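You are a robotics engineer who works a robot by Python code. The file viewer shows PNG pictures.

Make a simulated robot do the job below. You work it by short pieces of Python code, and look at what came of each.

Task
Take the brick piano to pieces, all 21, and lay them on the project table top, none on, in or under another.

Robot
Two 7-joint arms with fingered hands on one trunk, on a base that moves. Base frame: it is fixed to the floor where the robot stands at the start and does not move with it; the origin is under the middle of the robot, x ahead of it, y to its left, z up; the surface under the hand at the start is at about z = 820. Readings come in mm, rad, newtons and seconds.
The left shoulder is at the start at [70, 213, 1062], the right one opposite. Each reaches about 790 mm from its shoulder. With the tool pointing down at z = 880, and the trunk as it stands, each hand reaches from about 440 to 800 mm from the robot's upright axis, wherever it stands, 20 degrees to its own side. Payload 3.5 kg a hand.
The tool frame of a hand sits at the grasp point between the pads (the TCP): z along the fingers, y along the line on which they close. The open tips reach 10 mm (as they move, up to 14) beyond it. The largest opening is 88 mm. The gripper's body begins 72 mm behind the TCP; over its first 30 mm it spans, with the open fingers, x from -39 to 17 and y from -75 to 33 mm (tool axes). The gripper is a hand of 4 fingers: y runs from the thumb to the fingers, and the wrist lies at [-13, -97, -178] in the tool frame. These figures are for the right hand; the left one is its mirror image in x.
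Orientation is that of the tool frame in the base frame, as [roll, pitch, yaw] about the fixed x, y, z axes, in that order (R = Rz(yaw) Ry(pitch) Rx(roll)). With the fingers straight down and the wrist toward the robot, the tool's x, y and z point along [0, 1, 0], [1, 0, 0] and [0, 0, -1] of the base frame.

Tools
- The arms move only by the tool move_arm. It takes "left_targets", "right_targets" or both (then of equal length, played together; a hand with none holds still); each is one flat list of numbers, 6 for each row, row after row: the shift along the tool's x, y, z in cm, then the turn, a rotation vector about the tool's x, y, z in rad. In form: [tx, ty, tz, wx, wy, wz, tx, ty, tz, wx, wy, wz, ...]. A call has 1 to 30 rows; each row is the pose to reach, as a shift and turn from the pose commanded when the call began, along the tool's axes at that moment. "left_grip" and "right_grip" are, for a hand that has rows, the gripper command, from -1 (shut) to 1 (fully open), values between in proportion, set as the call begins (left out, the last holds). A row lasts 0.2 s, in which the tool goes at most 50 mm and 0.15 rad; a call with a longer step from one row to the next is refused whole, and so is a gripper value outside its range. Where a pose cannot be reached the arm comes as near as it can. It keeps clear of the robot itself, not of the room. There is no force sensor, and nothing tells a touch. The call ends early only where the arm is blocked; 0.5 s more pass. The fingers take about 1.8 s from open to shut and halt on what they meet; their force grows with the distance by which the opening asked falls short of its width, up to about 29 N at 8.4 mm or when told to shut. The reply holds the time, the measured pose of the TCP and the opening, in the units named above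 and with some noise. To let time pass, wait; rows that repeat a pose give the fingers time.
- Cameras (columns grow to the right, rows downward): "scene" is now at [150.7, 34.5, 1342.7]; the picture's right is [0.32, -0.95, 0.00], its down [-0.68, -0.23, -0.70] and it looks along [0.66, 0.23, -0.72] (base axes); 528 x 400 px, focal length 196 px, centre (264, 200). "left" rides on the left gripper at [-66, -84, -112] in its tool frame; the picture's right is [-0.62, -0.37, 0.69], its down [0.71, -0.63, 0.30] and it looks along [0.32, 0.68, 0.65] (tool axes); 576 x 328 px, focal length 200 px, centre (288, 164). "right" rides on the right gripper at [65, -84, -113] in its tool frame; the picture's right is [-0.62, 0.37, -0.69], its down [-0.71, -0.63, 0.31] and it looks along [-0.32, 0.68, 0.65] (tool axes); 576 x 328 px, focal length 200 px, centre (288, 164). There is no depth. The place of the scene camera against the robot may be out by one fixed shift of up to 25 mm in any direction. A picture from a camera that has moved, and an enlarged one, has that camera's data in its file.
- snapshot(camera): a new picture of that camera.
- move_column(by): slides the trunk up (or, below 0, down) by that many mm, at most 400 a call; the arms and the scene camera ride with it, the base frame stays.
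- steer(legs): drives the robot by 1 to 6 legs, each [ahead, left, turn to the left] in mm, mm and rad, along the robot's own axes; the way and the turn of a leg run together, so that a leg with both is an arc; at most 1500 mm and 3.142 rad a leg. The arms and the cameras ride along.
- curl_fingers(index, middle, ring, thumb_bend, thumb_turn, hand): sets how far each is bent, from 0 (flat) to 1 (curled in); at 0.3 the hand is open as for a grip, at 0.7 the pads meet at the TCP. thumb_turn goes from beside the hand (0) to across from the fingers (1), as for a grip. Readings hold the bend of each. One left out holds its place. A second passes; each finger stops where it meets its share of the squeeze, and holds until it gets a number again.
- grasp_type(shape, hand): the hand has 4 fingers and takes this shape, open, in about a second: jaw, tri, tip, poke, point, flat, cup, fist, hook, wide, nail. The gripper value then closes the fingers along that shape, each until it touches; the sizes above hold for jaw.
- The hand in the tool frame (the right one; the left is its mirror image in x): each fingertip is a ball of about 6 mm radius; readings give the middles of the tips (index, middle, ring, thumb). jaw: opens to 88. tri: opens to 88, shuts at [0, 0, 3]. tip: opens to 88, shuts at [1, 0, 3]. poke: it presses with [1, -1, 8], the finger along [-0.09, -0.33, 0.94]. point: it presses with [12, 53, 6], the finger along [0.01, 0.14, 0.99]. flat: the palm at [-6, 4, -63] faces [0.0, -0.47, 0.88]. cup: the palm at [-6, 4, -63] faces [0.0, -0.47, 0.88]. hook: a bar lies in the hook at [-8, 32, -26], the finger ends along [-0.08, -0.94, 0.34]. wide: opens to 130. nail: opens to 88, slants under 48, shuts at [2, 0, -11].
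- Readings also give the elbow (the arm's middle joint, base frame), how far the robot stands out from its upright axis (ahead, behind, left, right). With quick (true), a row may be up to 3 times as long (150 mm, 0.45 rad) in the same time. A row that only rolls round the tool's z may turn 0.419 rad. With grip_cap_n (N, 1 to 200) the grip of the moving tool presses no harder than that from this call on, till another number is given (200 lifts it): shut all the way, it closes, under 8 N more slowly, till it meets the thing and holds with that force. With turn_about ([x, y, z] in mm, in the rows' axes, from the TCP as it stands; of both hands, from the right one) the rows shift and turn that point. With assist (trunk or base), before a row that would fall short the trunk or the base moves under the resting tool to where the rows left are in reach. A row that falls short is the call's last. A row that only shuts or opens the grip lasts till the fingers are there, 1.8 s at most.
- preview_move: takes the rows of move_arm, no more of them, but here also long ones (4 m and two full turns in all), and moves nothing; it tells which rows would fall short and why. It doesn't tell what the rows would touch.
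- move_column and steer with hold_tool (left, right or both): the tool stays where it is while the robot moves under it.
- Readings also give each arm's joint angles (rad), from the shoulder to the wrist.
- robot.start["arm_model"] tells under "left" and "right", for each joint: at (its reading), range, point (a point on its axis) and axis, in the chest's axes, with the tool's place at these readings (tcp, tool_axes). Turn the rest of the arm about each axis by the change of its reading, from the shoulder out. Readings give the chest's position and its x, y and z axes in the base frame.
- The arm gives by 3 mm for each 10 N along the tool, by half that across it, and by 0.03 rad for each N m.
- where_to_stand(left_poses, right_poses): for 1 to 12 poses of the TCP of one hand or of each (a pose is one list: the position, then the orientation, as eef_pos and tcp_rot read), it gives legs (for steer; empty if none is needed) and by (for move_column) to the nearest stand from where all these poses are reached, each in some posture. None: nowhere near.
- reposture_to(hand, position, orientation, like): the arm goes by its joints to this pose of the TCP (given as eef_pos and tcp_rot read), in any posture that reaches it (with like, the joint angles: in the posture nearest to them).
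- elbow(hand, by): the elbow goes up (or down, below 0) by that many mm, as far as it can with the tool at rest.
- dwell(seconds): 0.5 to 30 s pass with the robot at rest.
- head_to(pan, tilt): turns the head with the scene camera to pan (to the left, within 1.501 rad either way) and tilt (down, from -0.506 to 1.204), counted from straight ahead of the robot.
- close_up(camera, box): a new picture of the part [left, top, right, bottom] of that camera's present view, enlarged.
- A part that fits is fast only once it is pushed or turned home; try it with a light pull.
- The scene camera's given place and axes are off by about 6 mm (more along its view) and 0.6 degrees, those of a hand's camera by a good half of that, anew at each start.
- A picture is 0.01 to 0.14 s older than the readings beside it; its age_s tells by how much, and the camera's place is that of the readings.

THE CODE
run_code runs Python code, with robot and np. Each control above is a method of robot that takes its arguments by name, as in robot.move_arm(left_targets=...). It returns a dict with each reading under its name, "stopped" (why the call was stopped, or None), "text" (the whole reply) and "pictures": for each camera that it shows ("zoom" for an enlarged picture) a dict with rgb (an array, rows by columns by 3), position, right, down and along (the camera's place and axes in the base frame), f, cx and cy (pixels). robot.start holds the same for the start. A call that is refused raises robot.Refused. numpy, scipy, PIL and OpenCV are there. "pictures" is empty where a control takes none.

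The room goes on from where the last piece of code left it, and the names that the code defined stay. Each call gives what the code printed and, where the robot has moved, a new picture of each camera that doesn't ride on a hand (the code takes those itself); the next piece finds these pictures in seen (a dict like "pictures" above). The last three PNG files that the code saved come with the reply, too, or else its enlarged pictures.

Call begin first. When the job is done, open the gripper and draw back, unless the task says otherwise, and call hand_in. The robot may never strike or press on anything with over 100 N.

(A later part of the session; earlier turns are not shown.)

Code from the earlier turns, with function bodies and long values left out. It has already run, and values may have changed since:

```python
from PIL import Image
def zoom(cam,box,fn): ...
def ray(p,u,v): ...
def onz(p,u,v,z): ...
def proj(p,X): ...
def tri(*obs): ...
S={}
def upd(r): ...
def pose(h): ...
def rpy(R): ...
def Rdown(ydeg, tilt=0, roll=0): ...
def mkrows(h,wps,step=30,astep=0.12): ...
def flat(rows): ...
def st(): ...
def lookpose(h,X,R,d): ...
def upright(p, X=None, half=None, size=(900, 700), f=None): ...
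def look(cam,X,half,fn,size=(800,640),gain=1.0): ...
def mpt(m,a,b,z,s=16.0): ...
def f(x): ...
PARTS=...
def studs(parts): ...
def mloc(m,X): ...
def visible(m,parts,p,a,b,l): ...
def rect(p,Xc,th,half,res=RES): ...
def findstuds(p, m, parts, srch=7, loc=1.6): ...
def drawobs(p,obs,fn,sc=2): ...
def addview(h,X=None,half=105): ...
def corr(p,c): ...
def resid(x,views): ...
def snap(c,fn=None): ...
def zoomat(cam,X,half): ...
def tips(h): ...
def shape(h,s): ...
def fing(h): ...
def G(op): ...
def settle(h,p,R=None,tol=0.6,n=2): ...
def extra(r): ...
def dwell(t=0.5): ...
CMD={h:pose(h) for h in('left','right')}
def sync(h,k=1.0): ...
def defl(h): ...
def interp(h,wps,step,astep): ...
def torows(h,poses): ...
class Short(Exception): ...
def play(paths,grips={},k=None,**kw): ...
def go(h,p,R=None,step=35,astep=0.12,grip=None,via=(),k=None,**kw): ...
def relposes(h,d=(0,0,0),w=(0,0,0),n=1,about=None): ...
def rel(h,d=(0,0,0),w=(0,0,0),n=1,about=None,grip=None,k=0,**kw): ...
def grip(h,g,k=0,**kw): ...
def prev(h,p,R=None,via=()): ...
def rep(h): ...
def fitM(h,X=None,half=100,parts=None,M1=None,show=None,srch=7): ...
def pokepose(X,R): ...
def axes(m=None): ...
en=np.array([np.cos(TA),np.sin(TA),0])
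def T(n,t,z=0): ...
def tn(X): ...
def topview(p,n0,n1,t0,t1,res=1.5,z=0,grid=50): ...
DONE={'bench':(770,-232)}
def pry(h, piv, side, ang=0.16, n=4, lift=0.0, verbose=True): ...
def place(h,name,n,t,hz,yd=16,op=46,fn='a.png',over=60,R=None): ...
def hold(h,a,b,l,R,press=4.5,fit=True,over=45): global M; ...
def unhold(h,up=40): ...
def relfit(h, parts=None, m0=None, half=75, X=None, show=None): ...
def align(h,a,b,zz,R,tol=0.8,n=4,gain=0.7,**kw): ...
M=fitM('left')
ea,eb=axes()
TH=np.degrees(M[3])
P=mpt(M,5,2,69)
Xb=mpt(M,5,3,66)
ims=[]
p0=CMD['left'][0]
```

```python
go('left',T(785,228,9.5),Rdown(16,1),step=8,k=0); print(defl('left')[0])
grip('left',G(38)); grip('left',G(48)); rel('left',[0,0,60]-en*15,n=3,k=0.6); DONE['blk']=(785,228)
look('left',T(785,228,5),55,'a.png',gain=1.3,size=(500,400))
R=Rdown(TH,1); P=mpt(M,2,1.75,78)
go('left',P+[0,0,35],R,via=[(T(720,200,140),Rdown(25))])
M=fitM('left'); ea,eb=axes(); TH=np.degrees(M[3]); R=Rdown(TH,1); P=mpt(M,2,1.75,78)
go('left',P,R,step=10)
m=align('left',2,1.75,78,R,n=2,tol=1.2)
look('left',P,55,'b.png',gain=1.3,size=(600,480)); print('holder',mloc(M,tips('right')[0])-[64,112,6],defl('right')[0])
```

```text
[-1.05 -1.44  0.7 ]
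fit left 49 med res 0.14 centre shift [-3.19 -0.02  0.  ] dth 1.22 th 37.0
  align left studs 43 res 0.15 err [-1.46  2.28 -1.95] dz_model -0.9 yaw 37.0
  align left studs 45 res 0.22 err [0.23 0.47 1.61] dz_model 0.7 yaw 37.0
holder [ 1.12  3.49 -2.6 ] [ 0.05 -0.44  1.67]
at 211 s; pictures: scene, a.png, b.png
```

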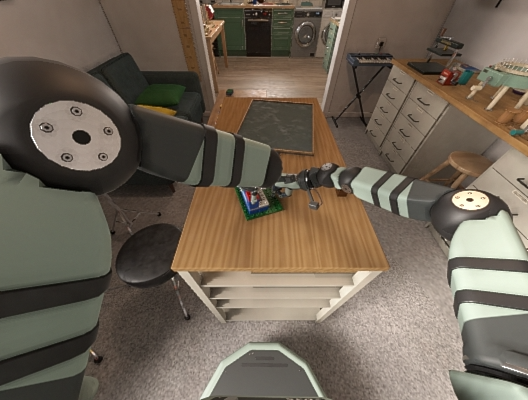

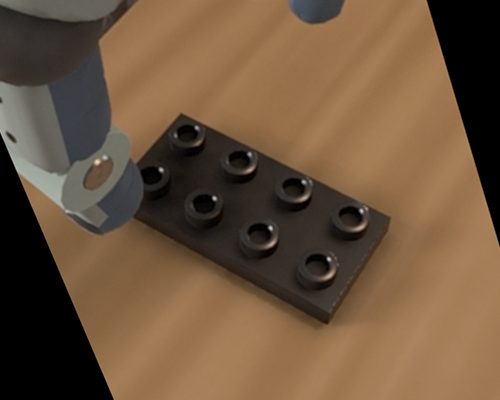

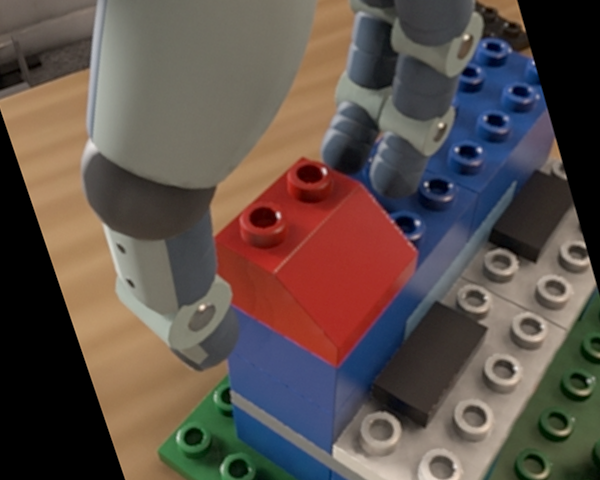

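```python
rel('right',[0,0,-2.5]); print(defl('right')[0],S['right_fingertips'][0])
grip('left',-1,grip_cap_n=200); rep('left')
Xb=mpt(M,2.5,3,66)
def strip(cam,X,half=36,size=(400,280)): return upright(zoomat(cam,X,half),X,half*1.15,size)['rgb']
def sheet(ims,fn='a.png',nc=3):
    ims=list(ims)
    while len(ims)%nc: ims.append(ims[-1]*0)
    Image.fromarray(np.vstack([np.hstack(ims[i:i+nc]) for i in range(0,len(ims),nc)])).save(fn)
ims=[]
for i in range(3):
    pry('left',mpt(M,1,2,64),ea,ang=0.08,n=1,lift=0.4); ims.append(strip('right',Xb))
for i in range(3):
    rel('left',[0,0,2.5],n=2); rep('left'); ims.append(strip('right',Xb))
sheet(ims)
```

```text
[ 0.05 -0.44  4.07] [0.3, 3.3, 2.8]
left defl [ 0.67 -0.31 -0.01] rot(mrad) [-2. -4.  3.] open 27.6 tips [[-7.4, 18.9, 2.5], [6.7, 18.9, 2.7], [20.8, -6.1, -47.9], [-0.8, -19.9, 2.9]]
  pry 0 [1.13 0.44 0.32] [-1. -1.  5.] 22.6 | other [ 0.35 -0.64  4.27]
  pry 0 [ 1.3  -0.43  0.34] [-2. -1.  1.] 22.4 | other [ 0.25 -0.74  4.27]
  pry 0 [ 0.26  0.18 -0.23] [-1.  3.  4.] 22.2 | other [ 0.55 -0.84  4.17]
left defl [ 1.46 -0.72 -1.43] rot(mrad) [-1.  6.  4.] open 21.8 tips [[-7.4, 18.9, 2.5], [6.0, 19.3, 2.9], [22.6, -4.8, -55.8], [-0.1, -19.0, 2.0]]
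left defl [0.16 1.18 1.37] rot(mrad) [0. 1. 5.] open 21.8 tips [[-8.2, 18.7, 2.8], [6.0, 19.3, 2.9], [22.6, -4.8, -55.8], [-0.1, -19.0, 2.0]]
left defl [ 0.56 -0.72 -0.13] rot(mrad) [-1.  3.  4.] open 21.8 tips [[-8.2, 18.7, 2.8], [6.0, 19.3, 2.9], [22.6, -4.8, -55.8], [-0.1, -19.0, 2.0]]
at 218 s; pictures: scene, a.png
```

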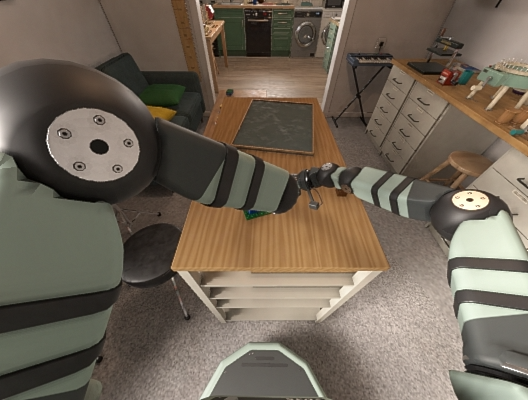

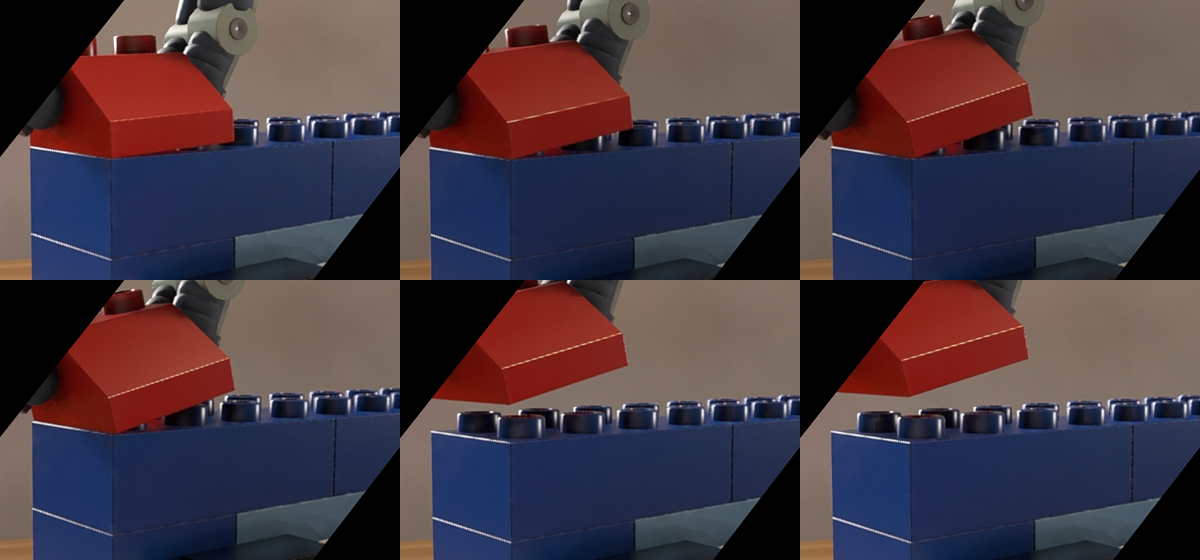

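```python
del PARTS['red']
rel('left',[0,0,20],n=2,k=0.5,grip=-1,grip_cap_n=14)
prev('left',T(470,240,16),Rdown(16,1),via=[(T(470,240,110),Rdown(16,1))])
place('left','red',470,240,15.5,R=Rdown(16,1))
st()
```

```text
every row is in reach
placed red defl [ 1.16  0.95 -0.8 ]
left [385.7, 359.7, 890.8] [3.124, 0.0, 1.847] open 45.2 tri q [2.686, 0.583, 0.478, 2.426, 0.709, 0.286, -0.08] elbow [121.8, 449.7, 1276.5]
right [627.0, 193.2, 832.2] [2.754, 0.001, 3.111] open 0.1 poke q [1.707, 0.449, 0.981, 1.215, -0.005, -0.538, -1.536] elbow [451.8, -167.1, 1078.2]
base [31.4, 46.4, 0.281] chest [31.1, 46.2, 1057.4]
at 225 s; pictures: scene, a.png
```

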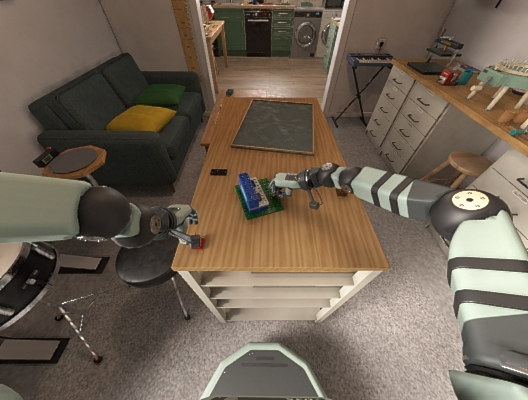

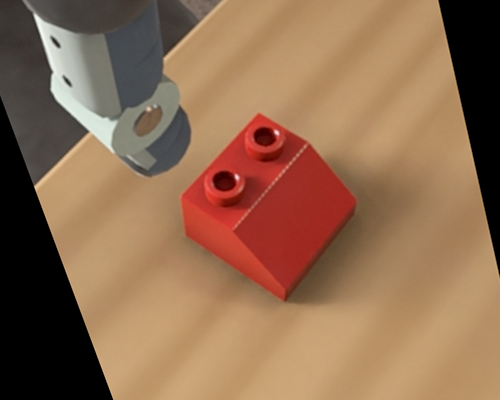

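```python
def approach(h,a,b,zz,R_of,op,via=(),over=32,tol=1.2,n=2):
    global M,ea,eb,TH
    R=R_of(np.degrees(M[3]))
    go(h,mpt(M,a,b,zz+over),R,via=via,grip=G(op))
    M=fitM(h); ea,eb=axes(); TH=np.degrees(M[3]); R=R_of(TH)
    go(h,mpt(M,a,b,zz),R,step=10)
    return align(h,a,b,zz,R,n=n,tol=tol)
acrossB=lambda th:Rdown(th-90,1)
acrossA=lambda th:Rdown(th,1)
approach('left',3,2,57.5,acrossB,46,via=[(T(560,190,130),Rdown(-25))])
print('holder',mloc(M,tips('right')[0])-[64,112,6],defl('right')[0])
grip('left',-1,grip_cap_n=200); rep('left')
Xb=mpt(M,3,3,44)
ims=[]
for i in range(6):
    pry('left',mpt(M,3,1,44.8),eb,ang=0.05,n=1,lift=0.2); ims.append(strip('right',Xb,45))
sheet(ims)
look('left',mpt(M,4,2,35),70,'b.png',gain=1.3,size=(600,480));
```

```text
fit left 32 med res 0.20 centre shift [ 0.9  -0.02  0.  ] dth -0.67 th 36.4
  align left studs 28 res 0.21 err [ 0.21  0.58 -2.13] dz_model -1.7 yaw 36.2
  align left studs 29 res 0.24 err [0.03 1.01 0.98] dz_model -0.5 yaw 36.1
holder [ 1.16  3.09 -2.7 ] [ 0.15 -0.34  4.07]
left defl [ 0.37 -1.21 -0.32] rot(mrad) [3. 1. 5.] open 22.8 tips [[-8.4, 18.4, 3.0], [7.1, 18.5, 3.9], [21.8, -6.0, -50.7], [0.1, -19.3, 1.8]]
  pry 0 [ 0.42 -0.98 -1.3 ] [-0.  5.  1.] 22.3 | other [ 0.05 -0.14  4.07]
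  pry 0 [-0.3   0.2  -0.46] [6. 8. 6.] 22.3 | other [-0.35  0.06  4.07]
  pry 0 [ 0.51  0.65 -1.98] [9. 6. 3.] 22.1 | other [-1.85 -0.34  4.17]
  pry 0 [ 0.55  0.86 -1.86] [0. 8. 4.] 22.4 | other [-1.85 -0.44  4.17]
  pry 0 [-0.29  0.13 -1.41] [0. 3. 1.] 22.4 | other [-1.75 -0.44  4.17]
  pry 0 [-0.11  2.17 -0.12] [-2.  0. -4.] 21.9 | other [-1.75 -0.24  4.17]
at 237 s; pictures: scene, a.png, b.png
```

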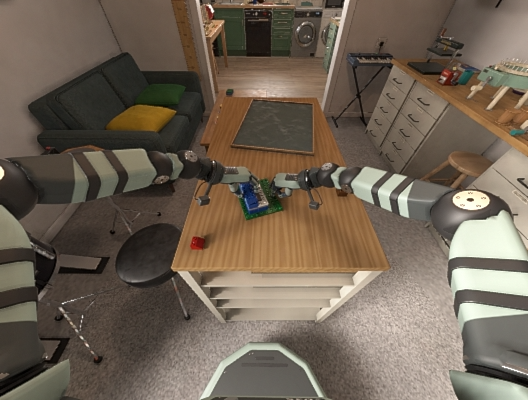

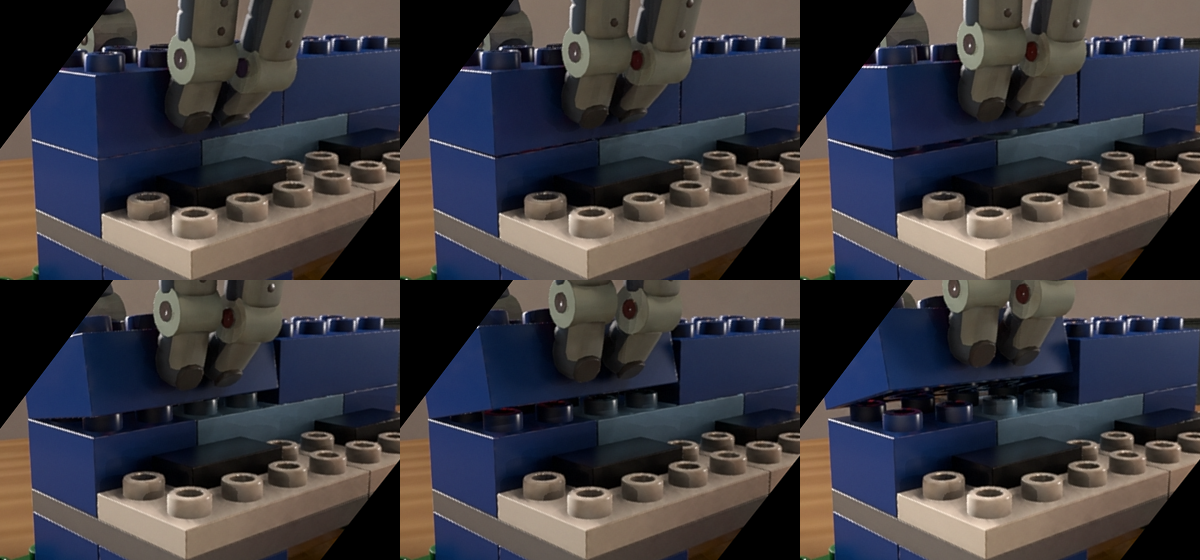

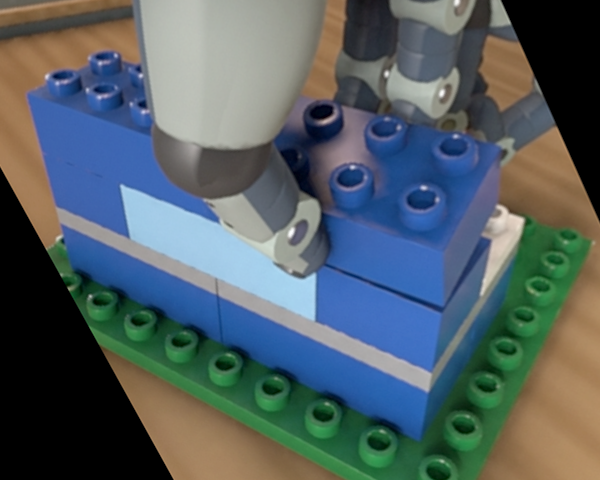

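```python
rel('left',np.array([0,0,8.])-eb*2,n=4); rep('left')
rel('left',np.array([0,0,30.])-eb*8-ea*4,n=3,k=0.5,grip=-1,grip_cap_n=14)
del PARTS['b3n']
place('left','b3n',722,230,14.5,R=Rdown(16,1),over=90)
approach('left',7,2,57.5,acrossB,46,via=[(T(700,190,130),Rdown(-25))])
print('holder',mloc(M,tips('right')[0])-[64,112,6],defl('right')[0])
grip('left',-1,grip_cap_n=200); rep('left')
Xb=mpt(M,7,3,44)
ims=[]
for i in range(6):
    pry('left',mpt(M,7,1,44.8),eb,ang=0.05,n=1,lift=0.2); ims.append(strip('left',mpt(M,6,2,40),55))
sheet(ims,'b.png')
look('right',mpt(M,5,3,40),60,'c.png',gain=1.3,size=(600,480));
```

```text
left defl [-1.12  1.36 -0.92] rot(mrad) [-1.  4. -2.] open 21.8 tips [[-7.2, 18.1, 2.5], [8.6, 16.6, 3.4], [21.1, -2.9, -54.8], [-0.6, -19.5, 2.0]]
placed b3n defl [ 1.37  0.1  -0.7 ]
fit left 37 med res 0.17 centre shift [-0.25  0.99  0.  ] dth -0.43 th 35.9
  align left studs 23 res 0.28 err [ 0.47  2.03 -0.01] dz_model -0.1 yaw 35.8
  align left studs 23 res 0.33 err [-0.42 -1.39 -0.03] dz_model -0.7 yaw 35.9
holder [-0.93  3.26 -3.38] [-1.55 -0.54  4.17]
left defl [-0.84  0.13 -0.4 ] rot(mrad) [-3.  0. -0.] open 22.6 tips [[-6.3, 19.4, 2.6], [6.3, 19.5, 3.2], [21.5, -5.6, -49.7], [1.9, -17.3, 1.9]]
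  pry 0 [-0.75 -0.1  -1.65] [ 1.  7. -1.] 22.3 | other [-1.45 -0.14  4.17]
  pry 0 [-0.34  0.83 -1.26] [3. 2. 1.] 22.2 | other [-1.45  0.16  4.27]
  pry 0 [-0.9   1.13 -2.14] [7. 2. 3.] 22.0 | other [-1.35  0.06  4.27]
  pry 0 [ 0.36  0.29 -0.78] [6. 3. 4.] 21.8 | other [-1.35  0.16  4.27]
  pry 0 [-1.05 -0.09 -0.18] [1. 2. 2.] 22.2 | other [-1.45  0.16  4.27]
  pry 0 [0.66 0.71 0.26] [-4.  2.  3.] 22.2 | other [-1.45  0.06  4.07]
at 259 s; pictures: scene, a.png, b.png, c.png
```

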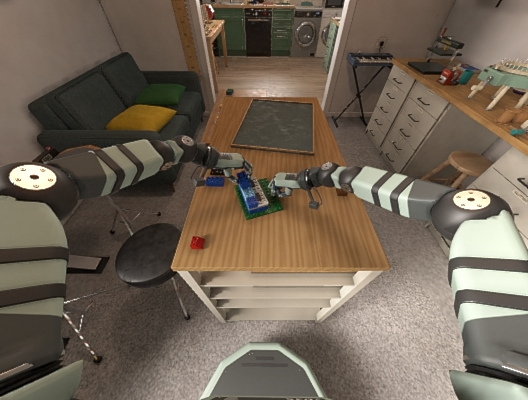

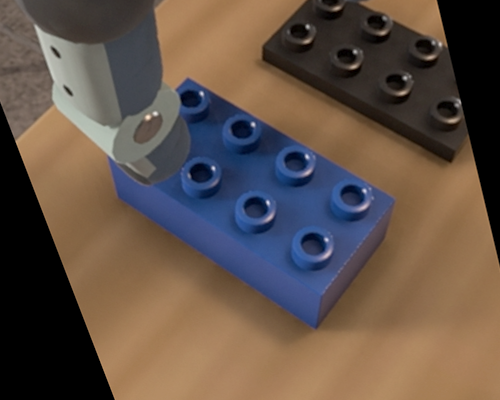

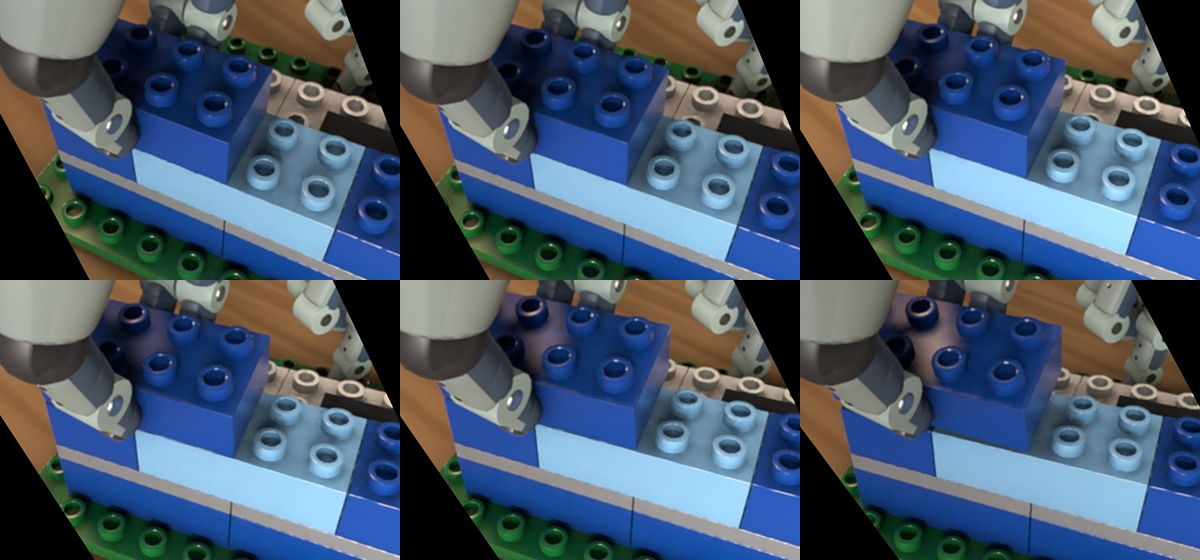

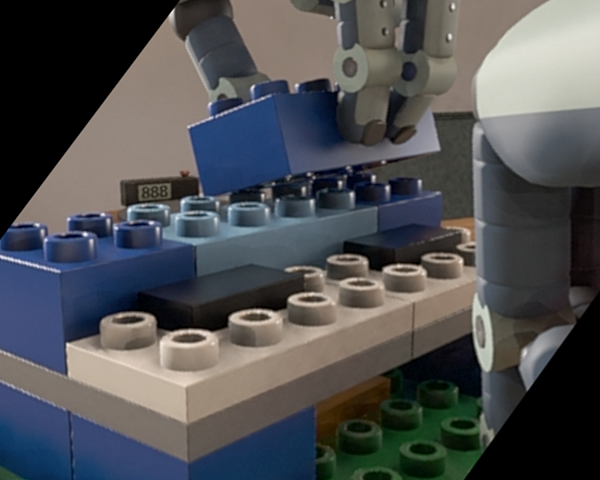

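```python
rel('left',np.array([0,0,8.])-eb*2,n=4); rep('left')
rel('left',np.array([0,0,30.])-eb*8,n=3,k=0.5,grip=-1,grip_cap_n=14)
del PARTS['b3f']
place('left','b3f',660,232,14.5,R=Rdown(16,1),over=80)
rel('left',[0,0,30],k=0.5)
shape('left','tip')
Rf=lambda th:Rdown(th-90,6)
m=approach('left',5,2,44.0,Rf,42,via=[(T(660,180,120),Rdown(-25))],tol=0.8,n=3)
print([mloc(m,t)-[80,32,0] for t in tips('left')],defl('left'))
look('right',mpt(M,5,3,40),45,'b.png',gain=1.3,size=(600,480));
look('left',mpt(M,5,2,40),45,'c.png',gain=1.3,size=(600,480));
```

```text
left defl [ 0.13  0.39 -0.24] rot(mrad) [-4.  2.  3.] open 22.2 tips [[-6.4, 19.6, 4.3], [9.0, 19.0, 3.1], [21.2, -3.3, -55.0], [1.1, -18.1, 1.9]]
placed b3f defl [ 0.12 -0.13  0.4 ]
fit left 35 med res 0.14 centre shift [-0.14  0.92  0.  ] dth 0.45 th 36.4
  align left studs 25 res 0.26 err [ 2.69 -1.14 -0.24] dz_model -0.2 yaw 36.3
  align left studs 27 res 0.26 err [0.51 1.04 1.01] dz_model 0.3 yaw 36.3
  align left studs 26 res 0.30 err [ 0.02 -0.99  0.17] dz_model -0.5 yaw 36.3
[array([ 0.92, 26.37, 43.75]), array([ 8.18, -7.32, 81.71]), array([ 21.58, -12.5 ,  88.64]), array([ -0.42, -28.56,  38.31])] (array([-0.78,  0.36, -1.18]), array([-0.01, -0.  ,  0.  ]))
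at 277 s; pictures: scene, a.png, b.png, c.png
```

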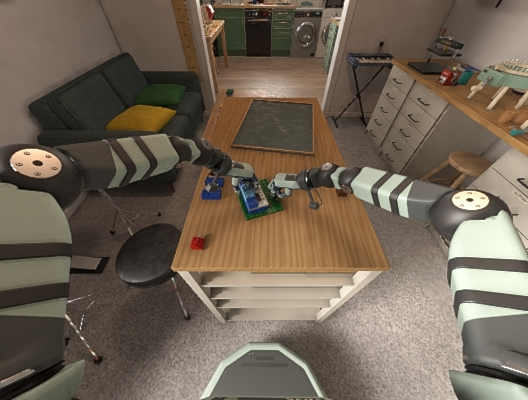

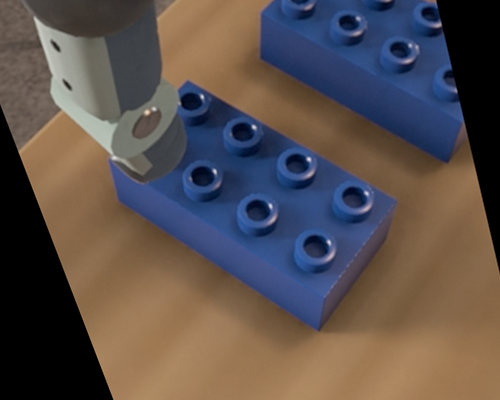

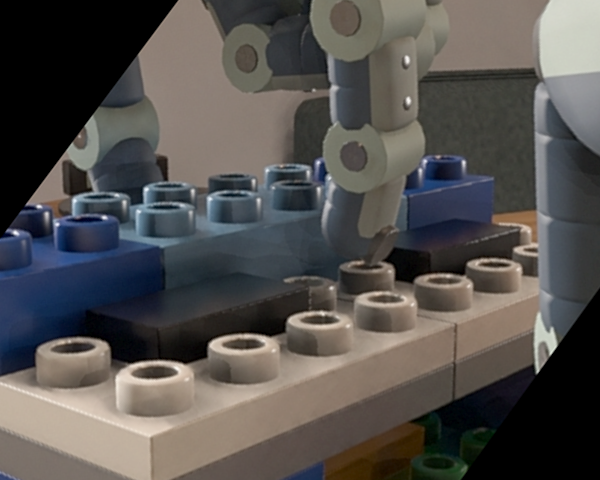

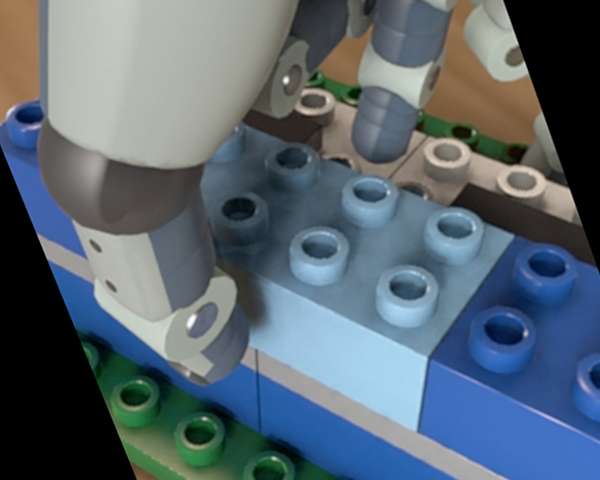

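```python
rel('left',[0,0,-3.5],n=2); rep('left')
grip('left',-1,grip_cap_n=200); rep('left')
m=relfit('left')[0]; print([mloc(m,t)-[80,32,0] for t in tips('left')])
Xb=mpt(M,5,3,40); ims=[strip('right',Xb,40)]
for i in range(5):
    pry('left',mpt(M,5,1,25.6),eb,ang=0.06,n=1,lift=0.2); ims.append(strip('right',Xb,40))
    if S['left_opening']<18: break
sheet(ims,'b.png')
look('left',mpt(M,5,2,35),55,'c.png',gain=1.3,size=(600,480));
```

```text
left defl [-1.08 -0.44 -0.68] rot(mrad) [-8. -1.  4.] open 41.1 tips [[0.2, 27.0, 3.1], [7.5, -2.2, -38.4], [20.9, -6.5, -45.9], [-0.8, -28.2, 2.4]]
left defl [-0.88 -0.14 -0.28] rot(mrad) [-8. -1.  1.] open 27.4 tips [[-1.4, 19.5, 2.5], [6.6, -2.9, -42.4], [21.0, -6.2, -50.2], [0.6, -20.0, 1.9]]
[array([-2.19, 19.23, 38.91]), array([ 5.94, -8.04, 81.  ]), array([ 20.36, -12.21,  88.33]), array([ -0.26, -20.1 ,  35.1 ])]
  pry 0 [-0.72 -0.41 -1.58] [1. 7. 5.] 26.6 | other [-1.45  0.06  4.17]
  pry 0 [-1.51 -0.14 -2.52] [6. 8. 3.] 22.9 | other [-1.25  0.06  5.37]
  pry 0 [-0.36 -0.82 -2.59] [4. 5. 3.] 23.1 | other [-1.25 -0.04  5.27]
  pry 0 [-0.77 -0.65 -0.1 ] [-1.  4. -1.] 22.6 | other [-1.25 -0.04  5.37]
  pry 0 [ 0.25  0.57 -0.54] [-2. -1. -0.] 22.6 | other [-1.25 -0.04  5.37]
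at 284 s; pictures: scene, b.png, c.png
```

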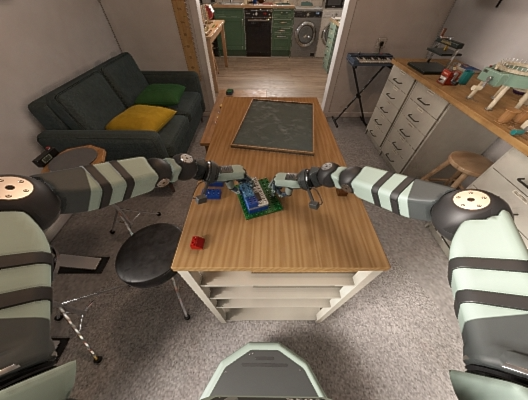

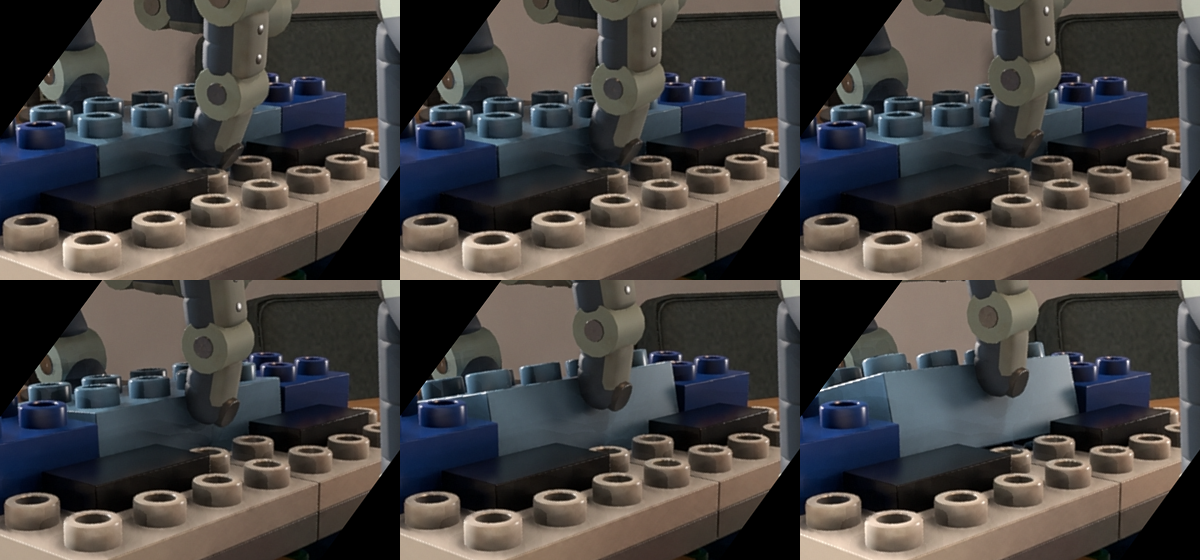

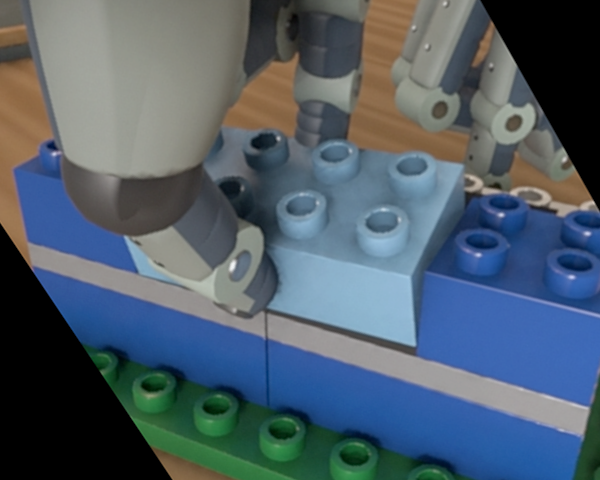

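```python
rel('left',np.array([0,0,12.])-eb*3,n=5); rep('left')
rel('left',np.array([0,0,30.])-eb*6,n=4,k=0.5,grip=-1,grip_cap_n=16)
look('left',pose('left')[0]-[0,0,20],65,'b.png',gain=1.3,size=(600,480))
del PARTS['lb']
go('left',T(598,232,80),Rdown(16,4),step=25)
look('left',pose('left')[0]-[0,0,5],50,'c.png',gain=1.3,size=(500,400)); rep('left')
```

```text
left defl [0.12 0.36 0.16] rot(mrad) [-2. -1. -0.] open 22.0 tips [[0.2, 19.3, 2.7], [6.7, -2.3, -49.1], [20.9, -3.8, -54.7], [0.0, -19.2, 2.3]]
left defl [-0.03 -0.16  0.12] rot(mrad) [ 0. -0. -0.] open 25.1 tips [[-1.0, 18.0, 2.7], [7.6, -1.6, -49.5], [21.4, -3.0, -55.3], [-0.8, -19.7, 2.6]]
at 290 s; pictures: scene, b.png, c.png
```

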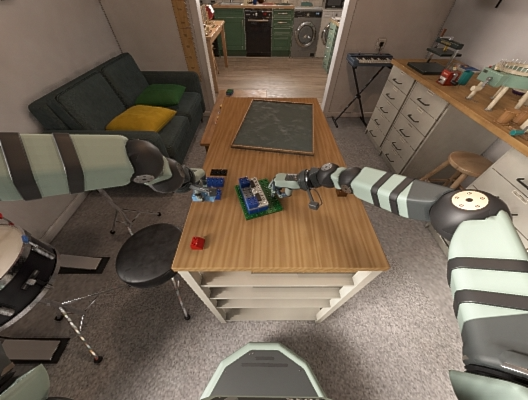

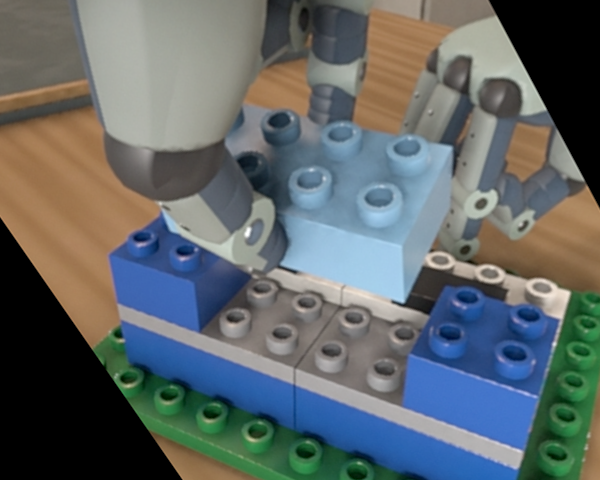

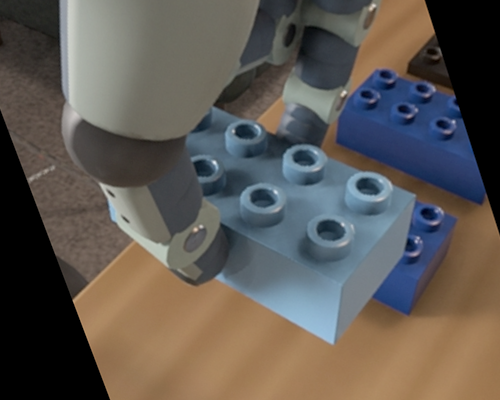

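```python
place('left','lb',598,232,16.5,R=Rdown(16,4))
rel('left',[0,0,30],k=0.5); shape('left','tri')
approach('left',2,1.95,40.5,acrossA,44,via=[(T(600,150,120),Rdown(25))])
print('holder',mloc(M,tips('right')[0])-[64,112,6],defl('right')[0])
grip('left',-1,grip_cap_n=200); rep('left')
Xb=mpt(M,2.5,3,36); ims=[]
for i in range(6):
    pry('left',mpt(M,1,2,25.6),ea,ang=0.05,n=1,lift=0.2); ims.append(strip('right',Xb,42))
sheet(ims,'b.png')
```

```text
placed lb defl [-0.99 -0.34  0.  ]
  err left [ 0.91  2.01 -2.95]
fit left 50 med res 0.11 centre shift [ 1.4  -0.59  0.  ] dth -0.61 th 35.8
  align left studs 38 res 0.22 err [-1.52  0.33 -2.07] dz_model -1.5 yaw 36.0
  align left studs 36 res 0.14 err [0.31 0.39 1.19] dz_model 0.1 yaw 36.0
holder [-1.08  1.94 -2.93] [-0.25  0.46  3.87]
left defl [-0.53 -0.36  0.  ] rot(mrad) [-0. -2. -0.] open 22.9 tips [[-8.1, 18.6, 2.8], [7.9, 18.8, 2.2], [20.9, -6.4, -49.0], [0.2, -18.6, 2.0]]
  pry 0 [ 0.54  0.25 -0.24] [-6.  5. -5.] 23.0 | other [-0.75  0.26  3.77]
  pry 0 [-0.26 -1.32  0.15] [-3.  0. -2.] 22.9 | other [-0.75  0.06  3.87]
  pry 0 [-0.02 -0.75  0.98] [-3.  4. -4.] 22.3 | other [-0.55  0.16  3.97]
  pry 0 [-1.54 -0.87 -0.34] [ 2. -1. -3.] 22.1 | other [-1.85  0.66  4.47]
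  pry 0 [ 0.37 -0.05  1.27] [-2.  2. -0.] 22.3 | other [-1.75  0.36  4.47]
  pry 0 [ 1.21 -0.22  1.43] [ 4. -1.  1.] 22.3 | other [-1.95  0.26  4.57]
at 307 s; pictures: scene, a.png, b.png
```

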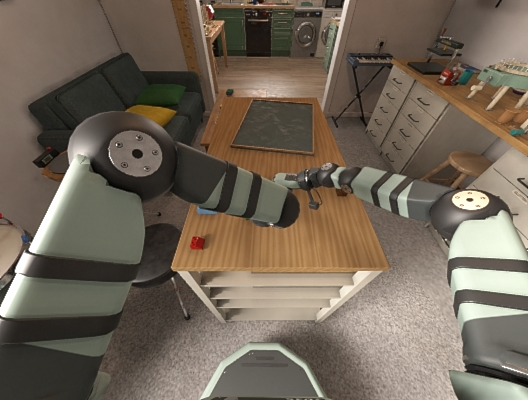

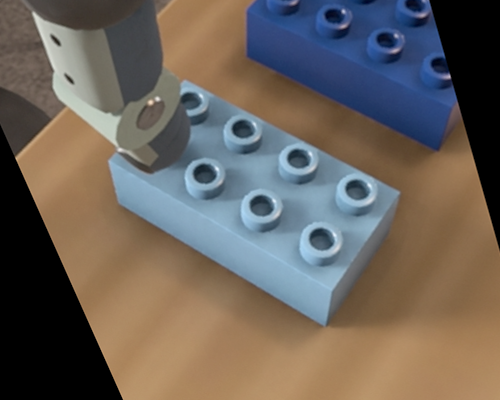

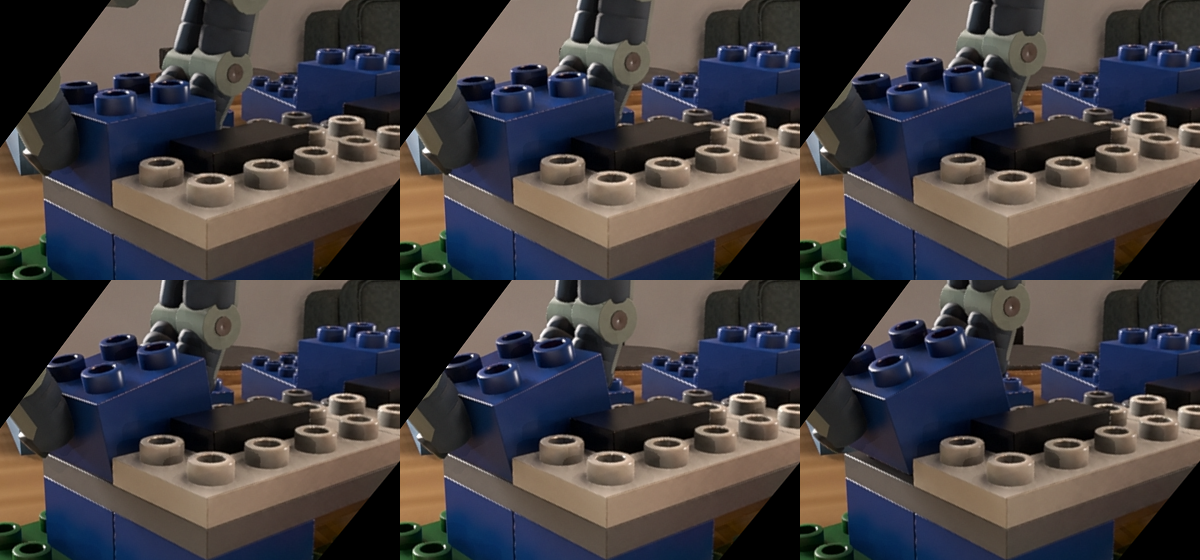

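```python
rel('left',np.array([0,0,10.])-eb*1.5,n=4); rep('left')
rel('left',np.array([0,0,35.])-eb*6,n=3,k=0.5,grip=-1,grip_cap_n=14)
del PARTS['b2n']
place('left','b2n',535,250,16.5,R=Rdown(16,1))
approach('left',8,1.95,41,acrossA,44,via=[(T(600,170,120),Rdown(25))])
print('holder',mloc(M,tips('right')[0])-[64,112,6],defl('right')[0])
grip('left',-1,grip_cap_n=200); rep('left')
Xb=mpt(M,7.5,2.5,36); ims=[]
for i in range(6):
    pry('left',mpt(M,7,2,25.6),ea,ang=0.05,n=1,lift=0.25); ims.append(strip('left',Xb,48))
sheet(ims,'b.png')
```

```text
left defl [-0.21 -0.84  0.43] rot(mrad) [ 2.  0. -2.] open 22.3 tips [[-5.3, 17.8, 2.4], [9.9, 18.0, 3.1], [21.0, -3.8, -54.4], [1.9, -20.2, 2.2]]
placed b2n defl [0.63 0.22 1.  ]
fit left 36 med res 0.11 centre shift [-0.66 -0.59  0.  ] dth 0.14 th 35.9
  align left studs 27 res 0.18 err [-0.01 -0.59  0.91] dz_model 0.5 yaw 35.9
holder [ 0.96  1.88 -2.28] [-0.35  1.36  4.37]
left defl [ 0.12  0.94 -0.06] rot(mrad) [2. 0. 3.] open 20.6 tips [[-7.0, 16.9, 4.3], [5.5, 16.6, 3.3], [20.8, -5.3, -51.3], [-0.2, -20.0, 2.9]]
  pry 0 [ 0.75 -0.5  -0.7 ] [-3.  2.  2.] 20.6 | other [-0.25  1.56  4.37]
  pry 0 [ 1.33 -2.01 -0.  ] [-6.  4. -1.] 20.6 | other [-0.45  1.56  4.47]
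  pry 0 [ 0.94 -1.2   0.04] [-4.  0. -0.] 20.3 | other [-0.35  1.36  4.47]
  pry 0 [ 0.19 -0.75 -0.57] [-1.  0. -1.] 20.2 | other [-0.25  1.26  4.47]
  pry 0 [ 0.58 -1.48  0.06] [-1.  0. -2.] 20.2 | other [-0.35  1.16  4.37]
  pry 0 [ 0.5  -1.29  0.85] [ 1.  1. -0.] 20.2 | other [-0.35  0.96  4.37]
at 329 s; pictures: scene, a.png, b.png
```

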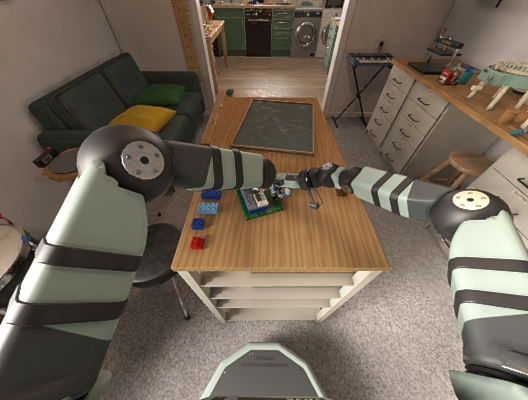

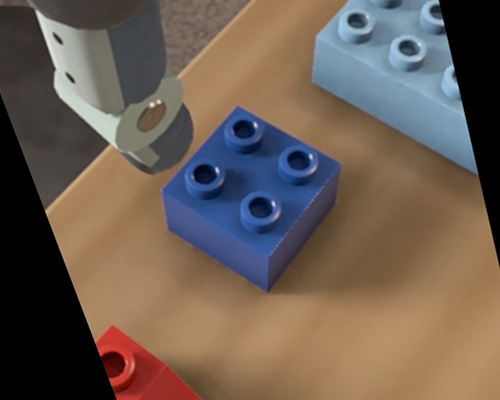

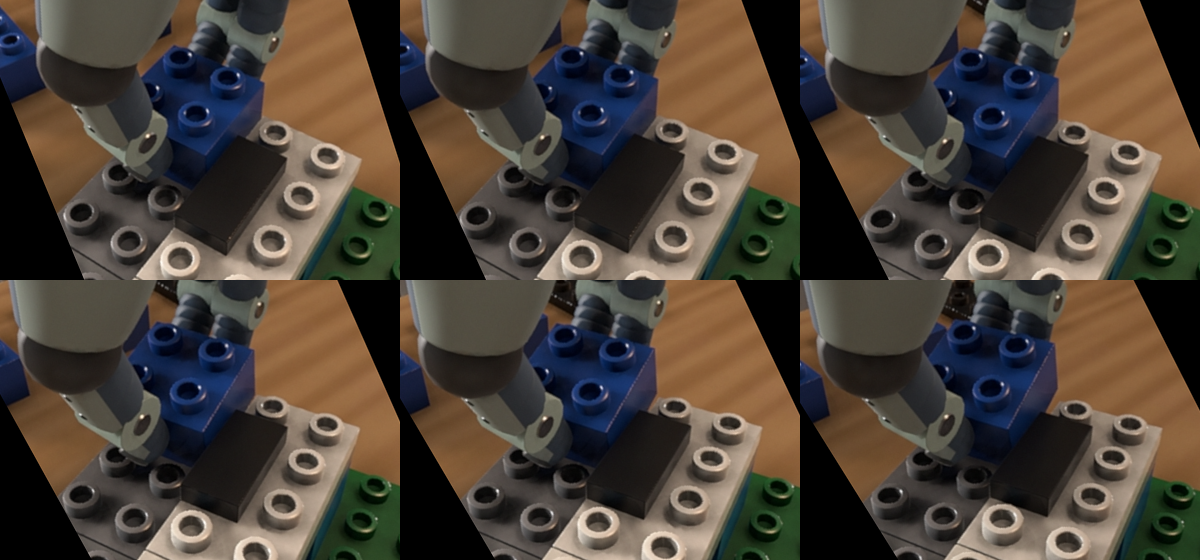

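```python
rel('left',np.array([0,0,10.])-eb*1.5,n=4); rep('left')
rel('left',np.array([0,0,35.])-eb*6,n=3,k=0.5,grip=-1,grip_cap_n=14)
del PARTS['b2f']
place('left','b2f',535,188,17,R=Rdown(16,1))
rel('left',[0,0,30],k=0.5); shape('left','tip')
Rf=lambda th:Rdown(th-90,10)
m=approach('left',3,3.5,46.0,Rf,24,via=[(T(590,140,110),Rdown(-25))],tol=0.8,n=3,over=25)
print([mloc(m,t)-[48,56,0] for t in tips('left')],defl('left'))
look('right',mpt(M,3,3.5,40),45,'b.png',gain=1.3,size=(600,480));
z=zoomat('scene',mpt(M,4,4,50),110); Image.fromarray(z['rgb']).save('c.png')
```

```text
left defl [ 0.28 -0.5   0.75] rot(mrad) [-0.  3. -3.] open 20.2 tips [[-6.5, 18.5, 3.9], [6.9, 17.7, 2.9], [20.6, -3.2, -54.9], [0.0, -20.0, 2.0]]
placed b2f defl [-0.86  1.62 -0.5 ]
fit left 33 med res 0.12 centre shift [-0.83 -0.8   0.  ] dth 0.08 th 36.0
  align left studs 27 res 0.21 err [-0.72 -0.08  0.01] dz_model -0.8 yaw 36.0
[array([ 0.36, 17.24, 46.34]), array([  7.92, -10.84,  84.65]), array([ 21.41, -13.39,  91.12]), array([  0.31, -18.39,  39.93])] (array([ 0.6 ,  0.25, -0.69]), array([0., 0., 0.]))
at 344 s; pictures: scene, a.png, b.png, c.png
```

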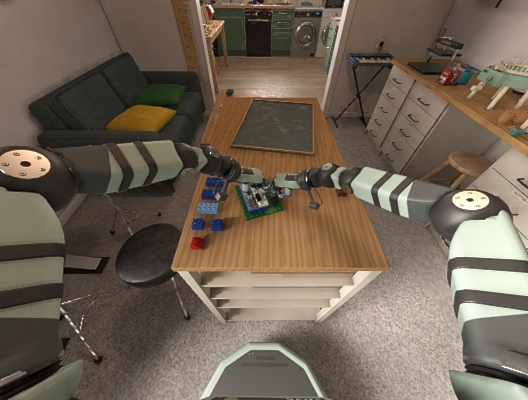

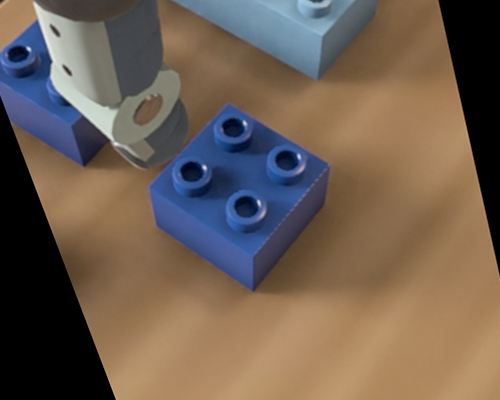

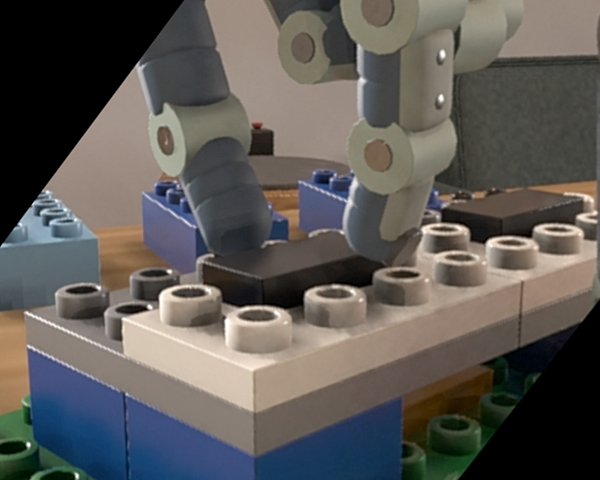

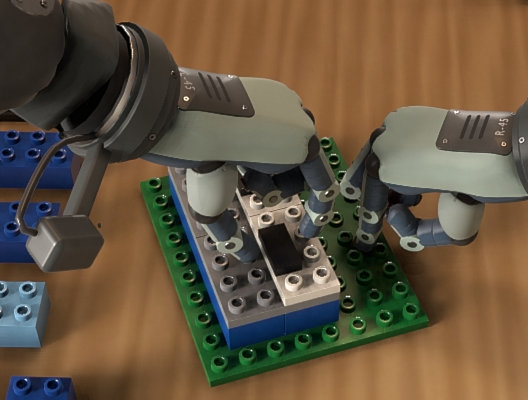

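```python
grip('left',G(19))
ims=[]; Xb=mpt(M,3,3.5,38)
for i in range(4):
    rel('left',[0,0,-2.2],n=1); m=relfit('left')[0]; t=tips('left'); print(mloc(m,t[0])-[48,56,0],mloc(m,t[3])-[48,56,0],defl('left')[0],S['left_opening'])
    ims.append(strip('right',Xb,24,(500,350)))
sheet(ims,'b.png',2)
```

```text
[ 0.86 15.82 42.51] [  0.32 -14.57  37.51] [ 0.3  -0.05 -0.89] 18.4
[-0.38 15.01 39.85] [ -0.94 -15.37  34.79] [-0.4  -0.55 -0.29] 18.4
[ 0.13 16.19 40.33] [ -0.44 -14.18  35.23] [-0.4  -0.65  1.81] 18.5
[-0.29 15.87 40.27] [ -1.05 -14.75  35.42] [-0.5  -0.35  4.21] 17.5
at 347 s; pictures: scene, b.png
```

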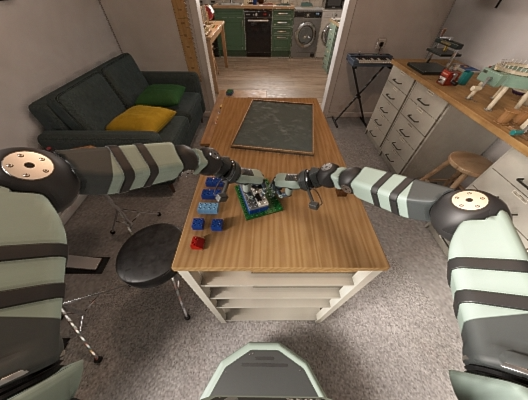

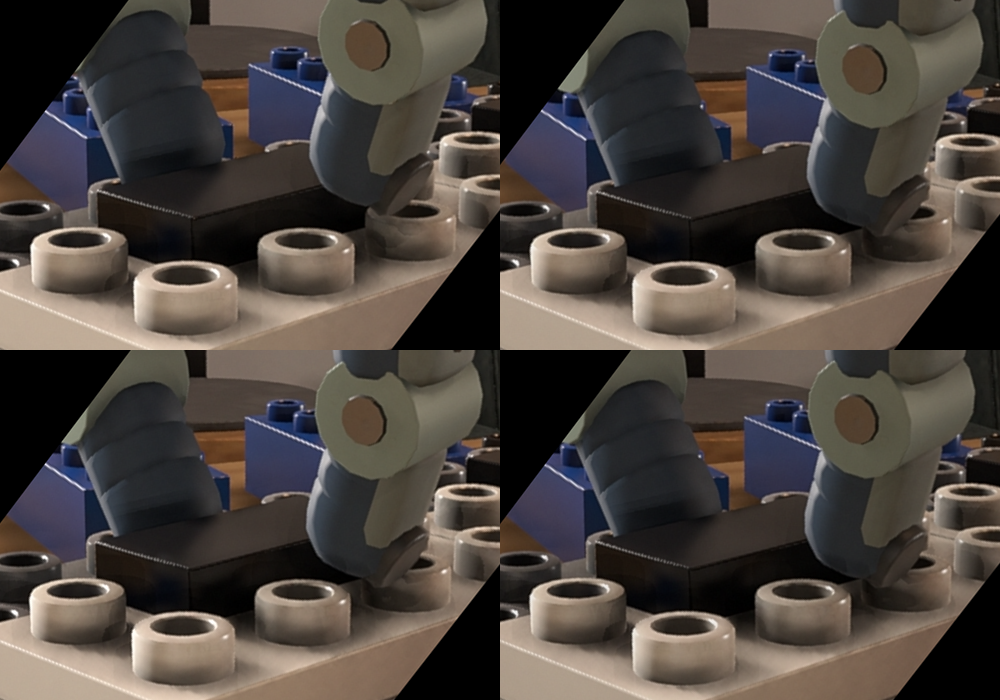

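```python
rel('left',[0,0,2.2]); grip('left',-1,grip_cap_n=15); rep('left')
ims=[strip('right',Xb,24,(400,280))]
for i in range(5):
    pry('left',mpt(M,3,4.2,36),-eb,ang=0.05,n=1,lift=0.25); ims.append(strip('right',Xb,24,(400,280)))
    if S['left_opening']<5: break
sheet(ims,'b.png',3)
look('left',mpt(M,3,3.5,35),40,'c.png',gain=1.4,size=(600,480));
```

```text
left defl [ 2.2  -0.55  3.01] rot(mrad) [-1. -4.  1.] open 6.9 tips [[-1.0, 7.9, 3.9], [7.4, -2.7, -42.4], [21.3, -6.3, -49.5], [0.7, -13.2, 2.4]]
  pry 0 [ 1.5  -1.21  1.9 ] [-1. -3. -1.] 5.9 | other [-0.45  1.26  4.37]
  pry 0 [ 1.07 -0.73  3.5 ] [-1. -3. -1.] 5.7 | other [-0.45  1.36  4.37]
  pry 0 [2.42 0.58 3.02] [-5. -7.  2.] 2.5 | other [-0.15  1.26  4.37]
at 352 s; pictures: scene, b.png, c.png
```

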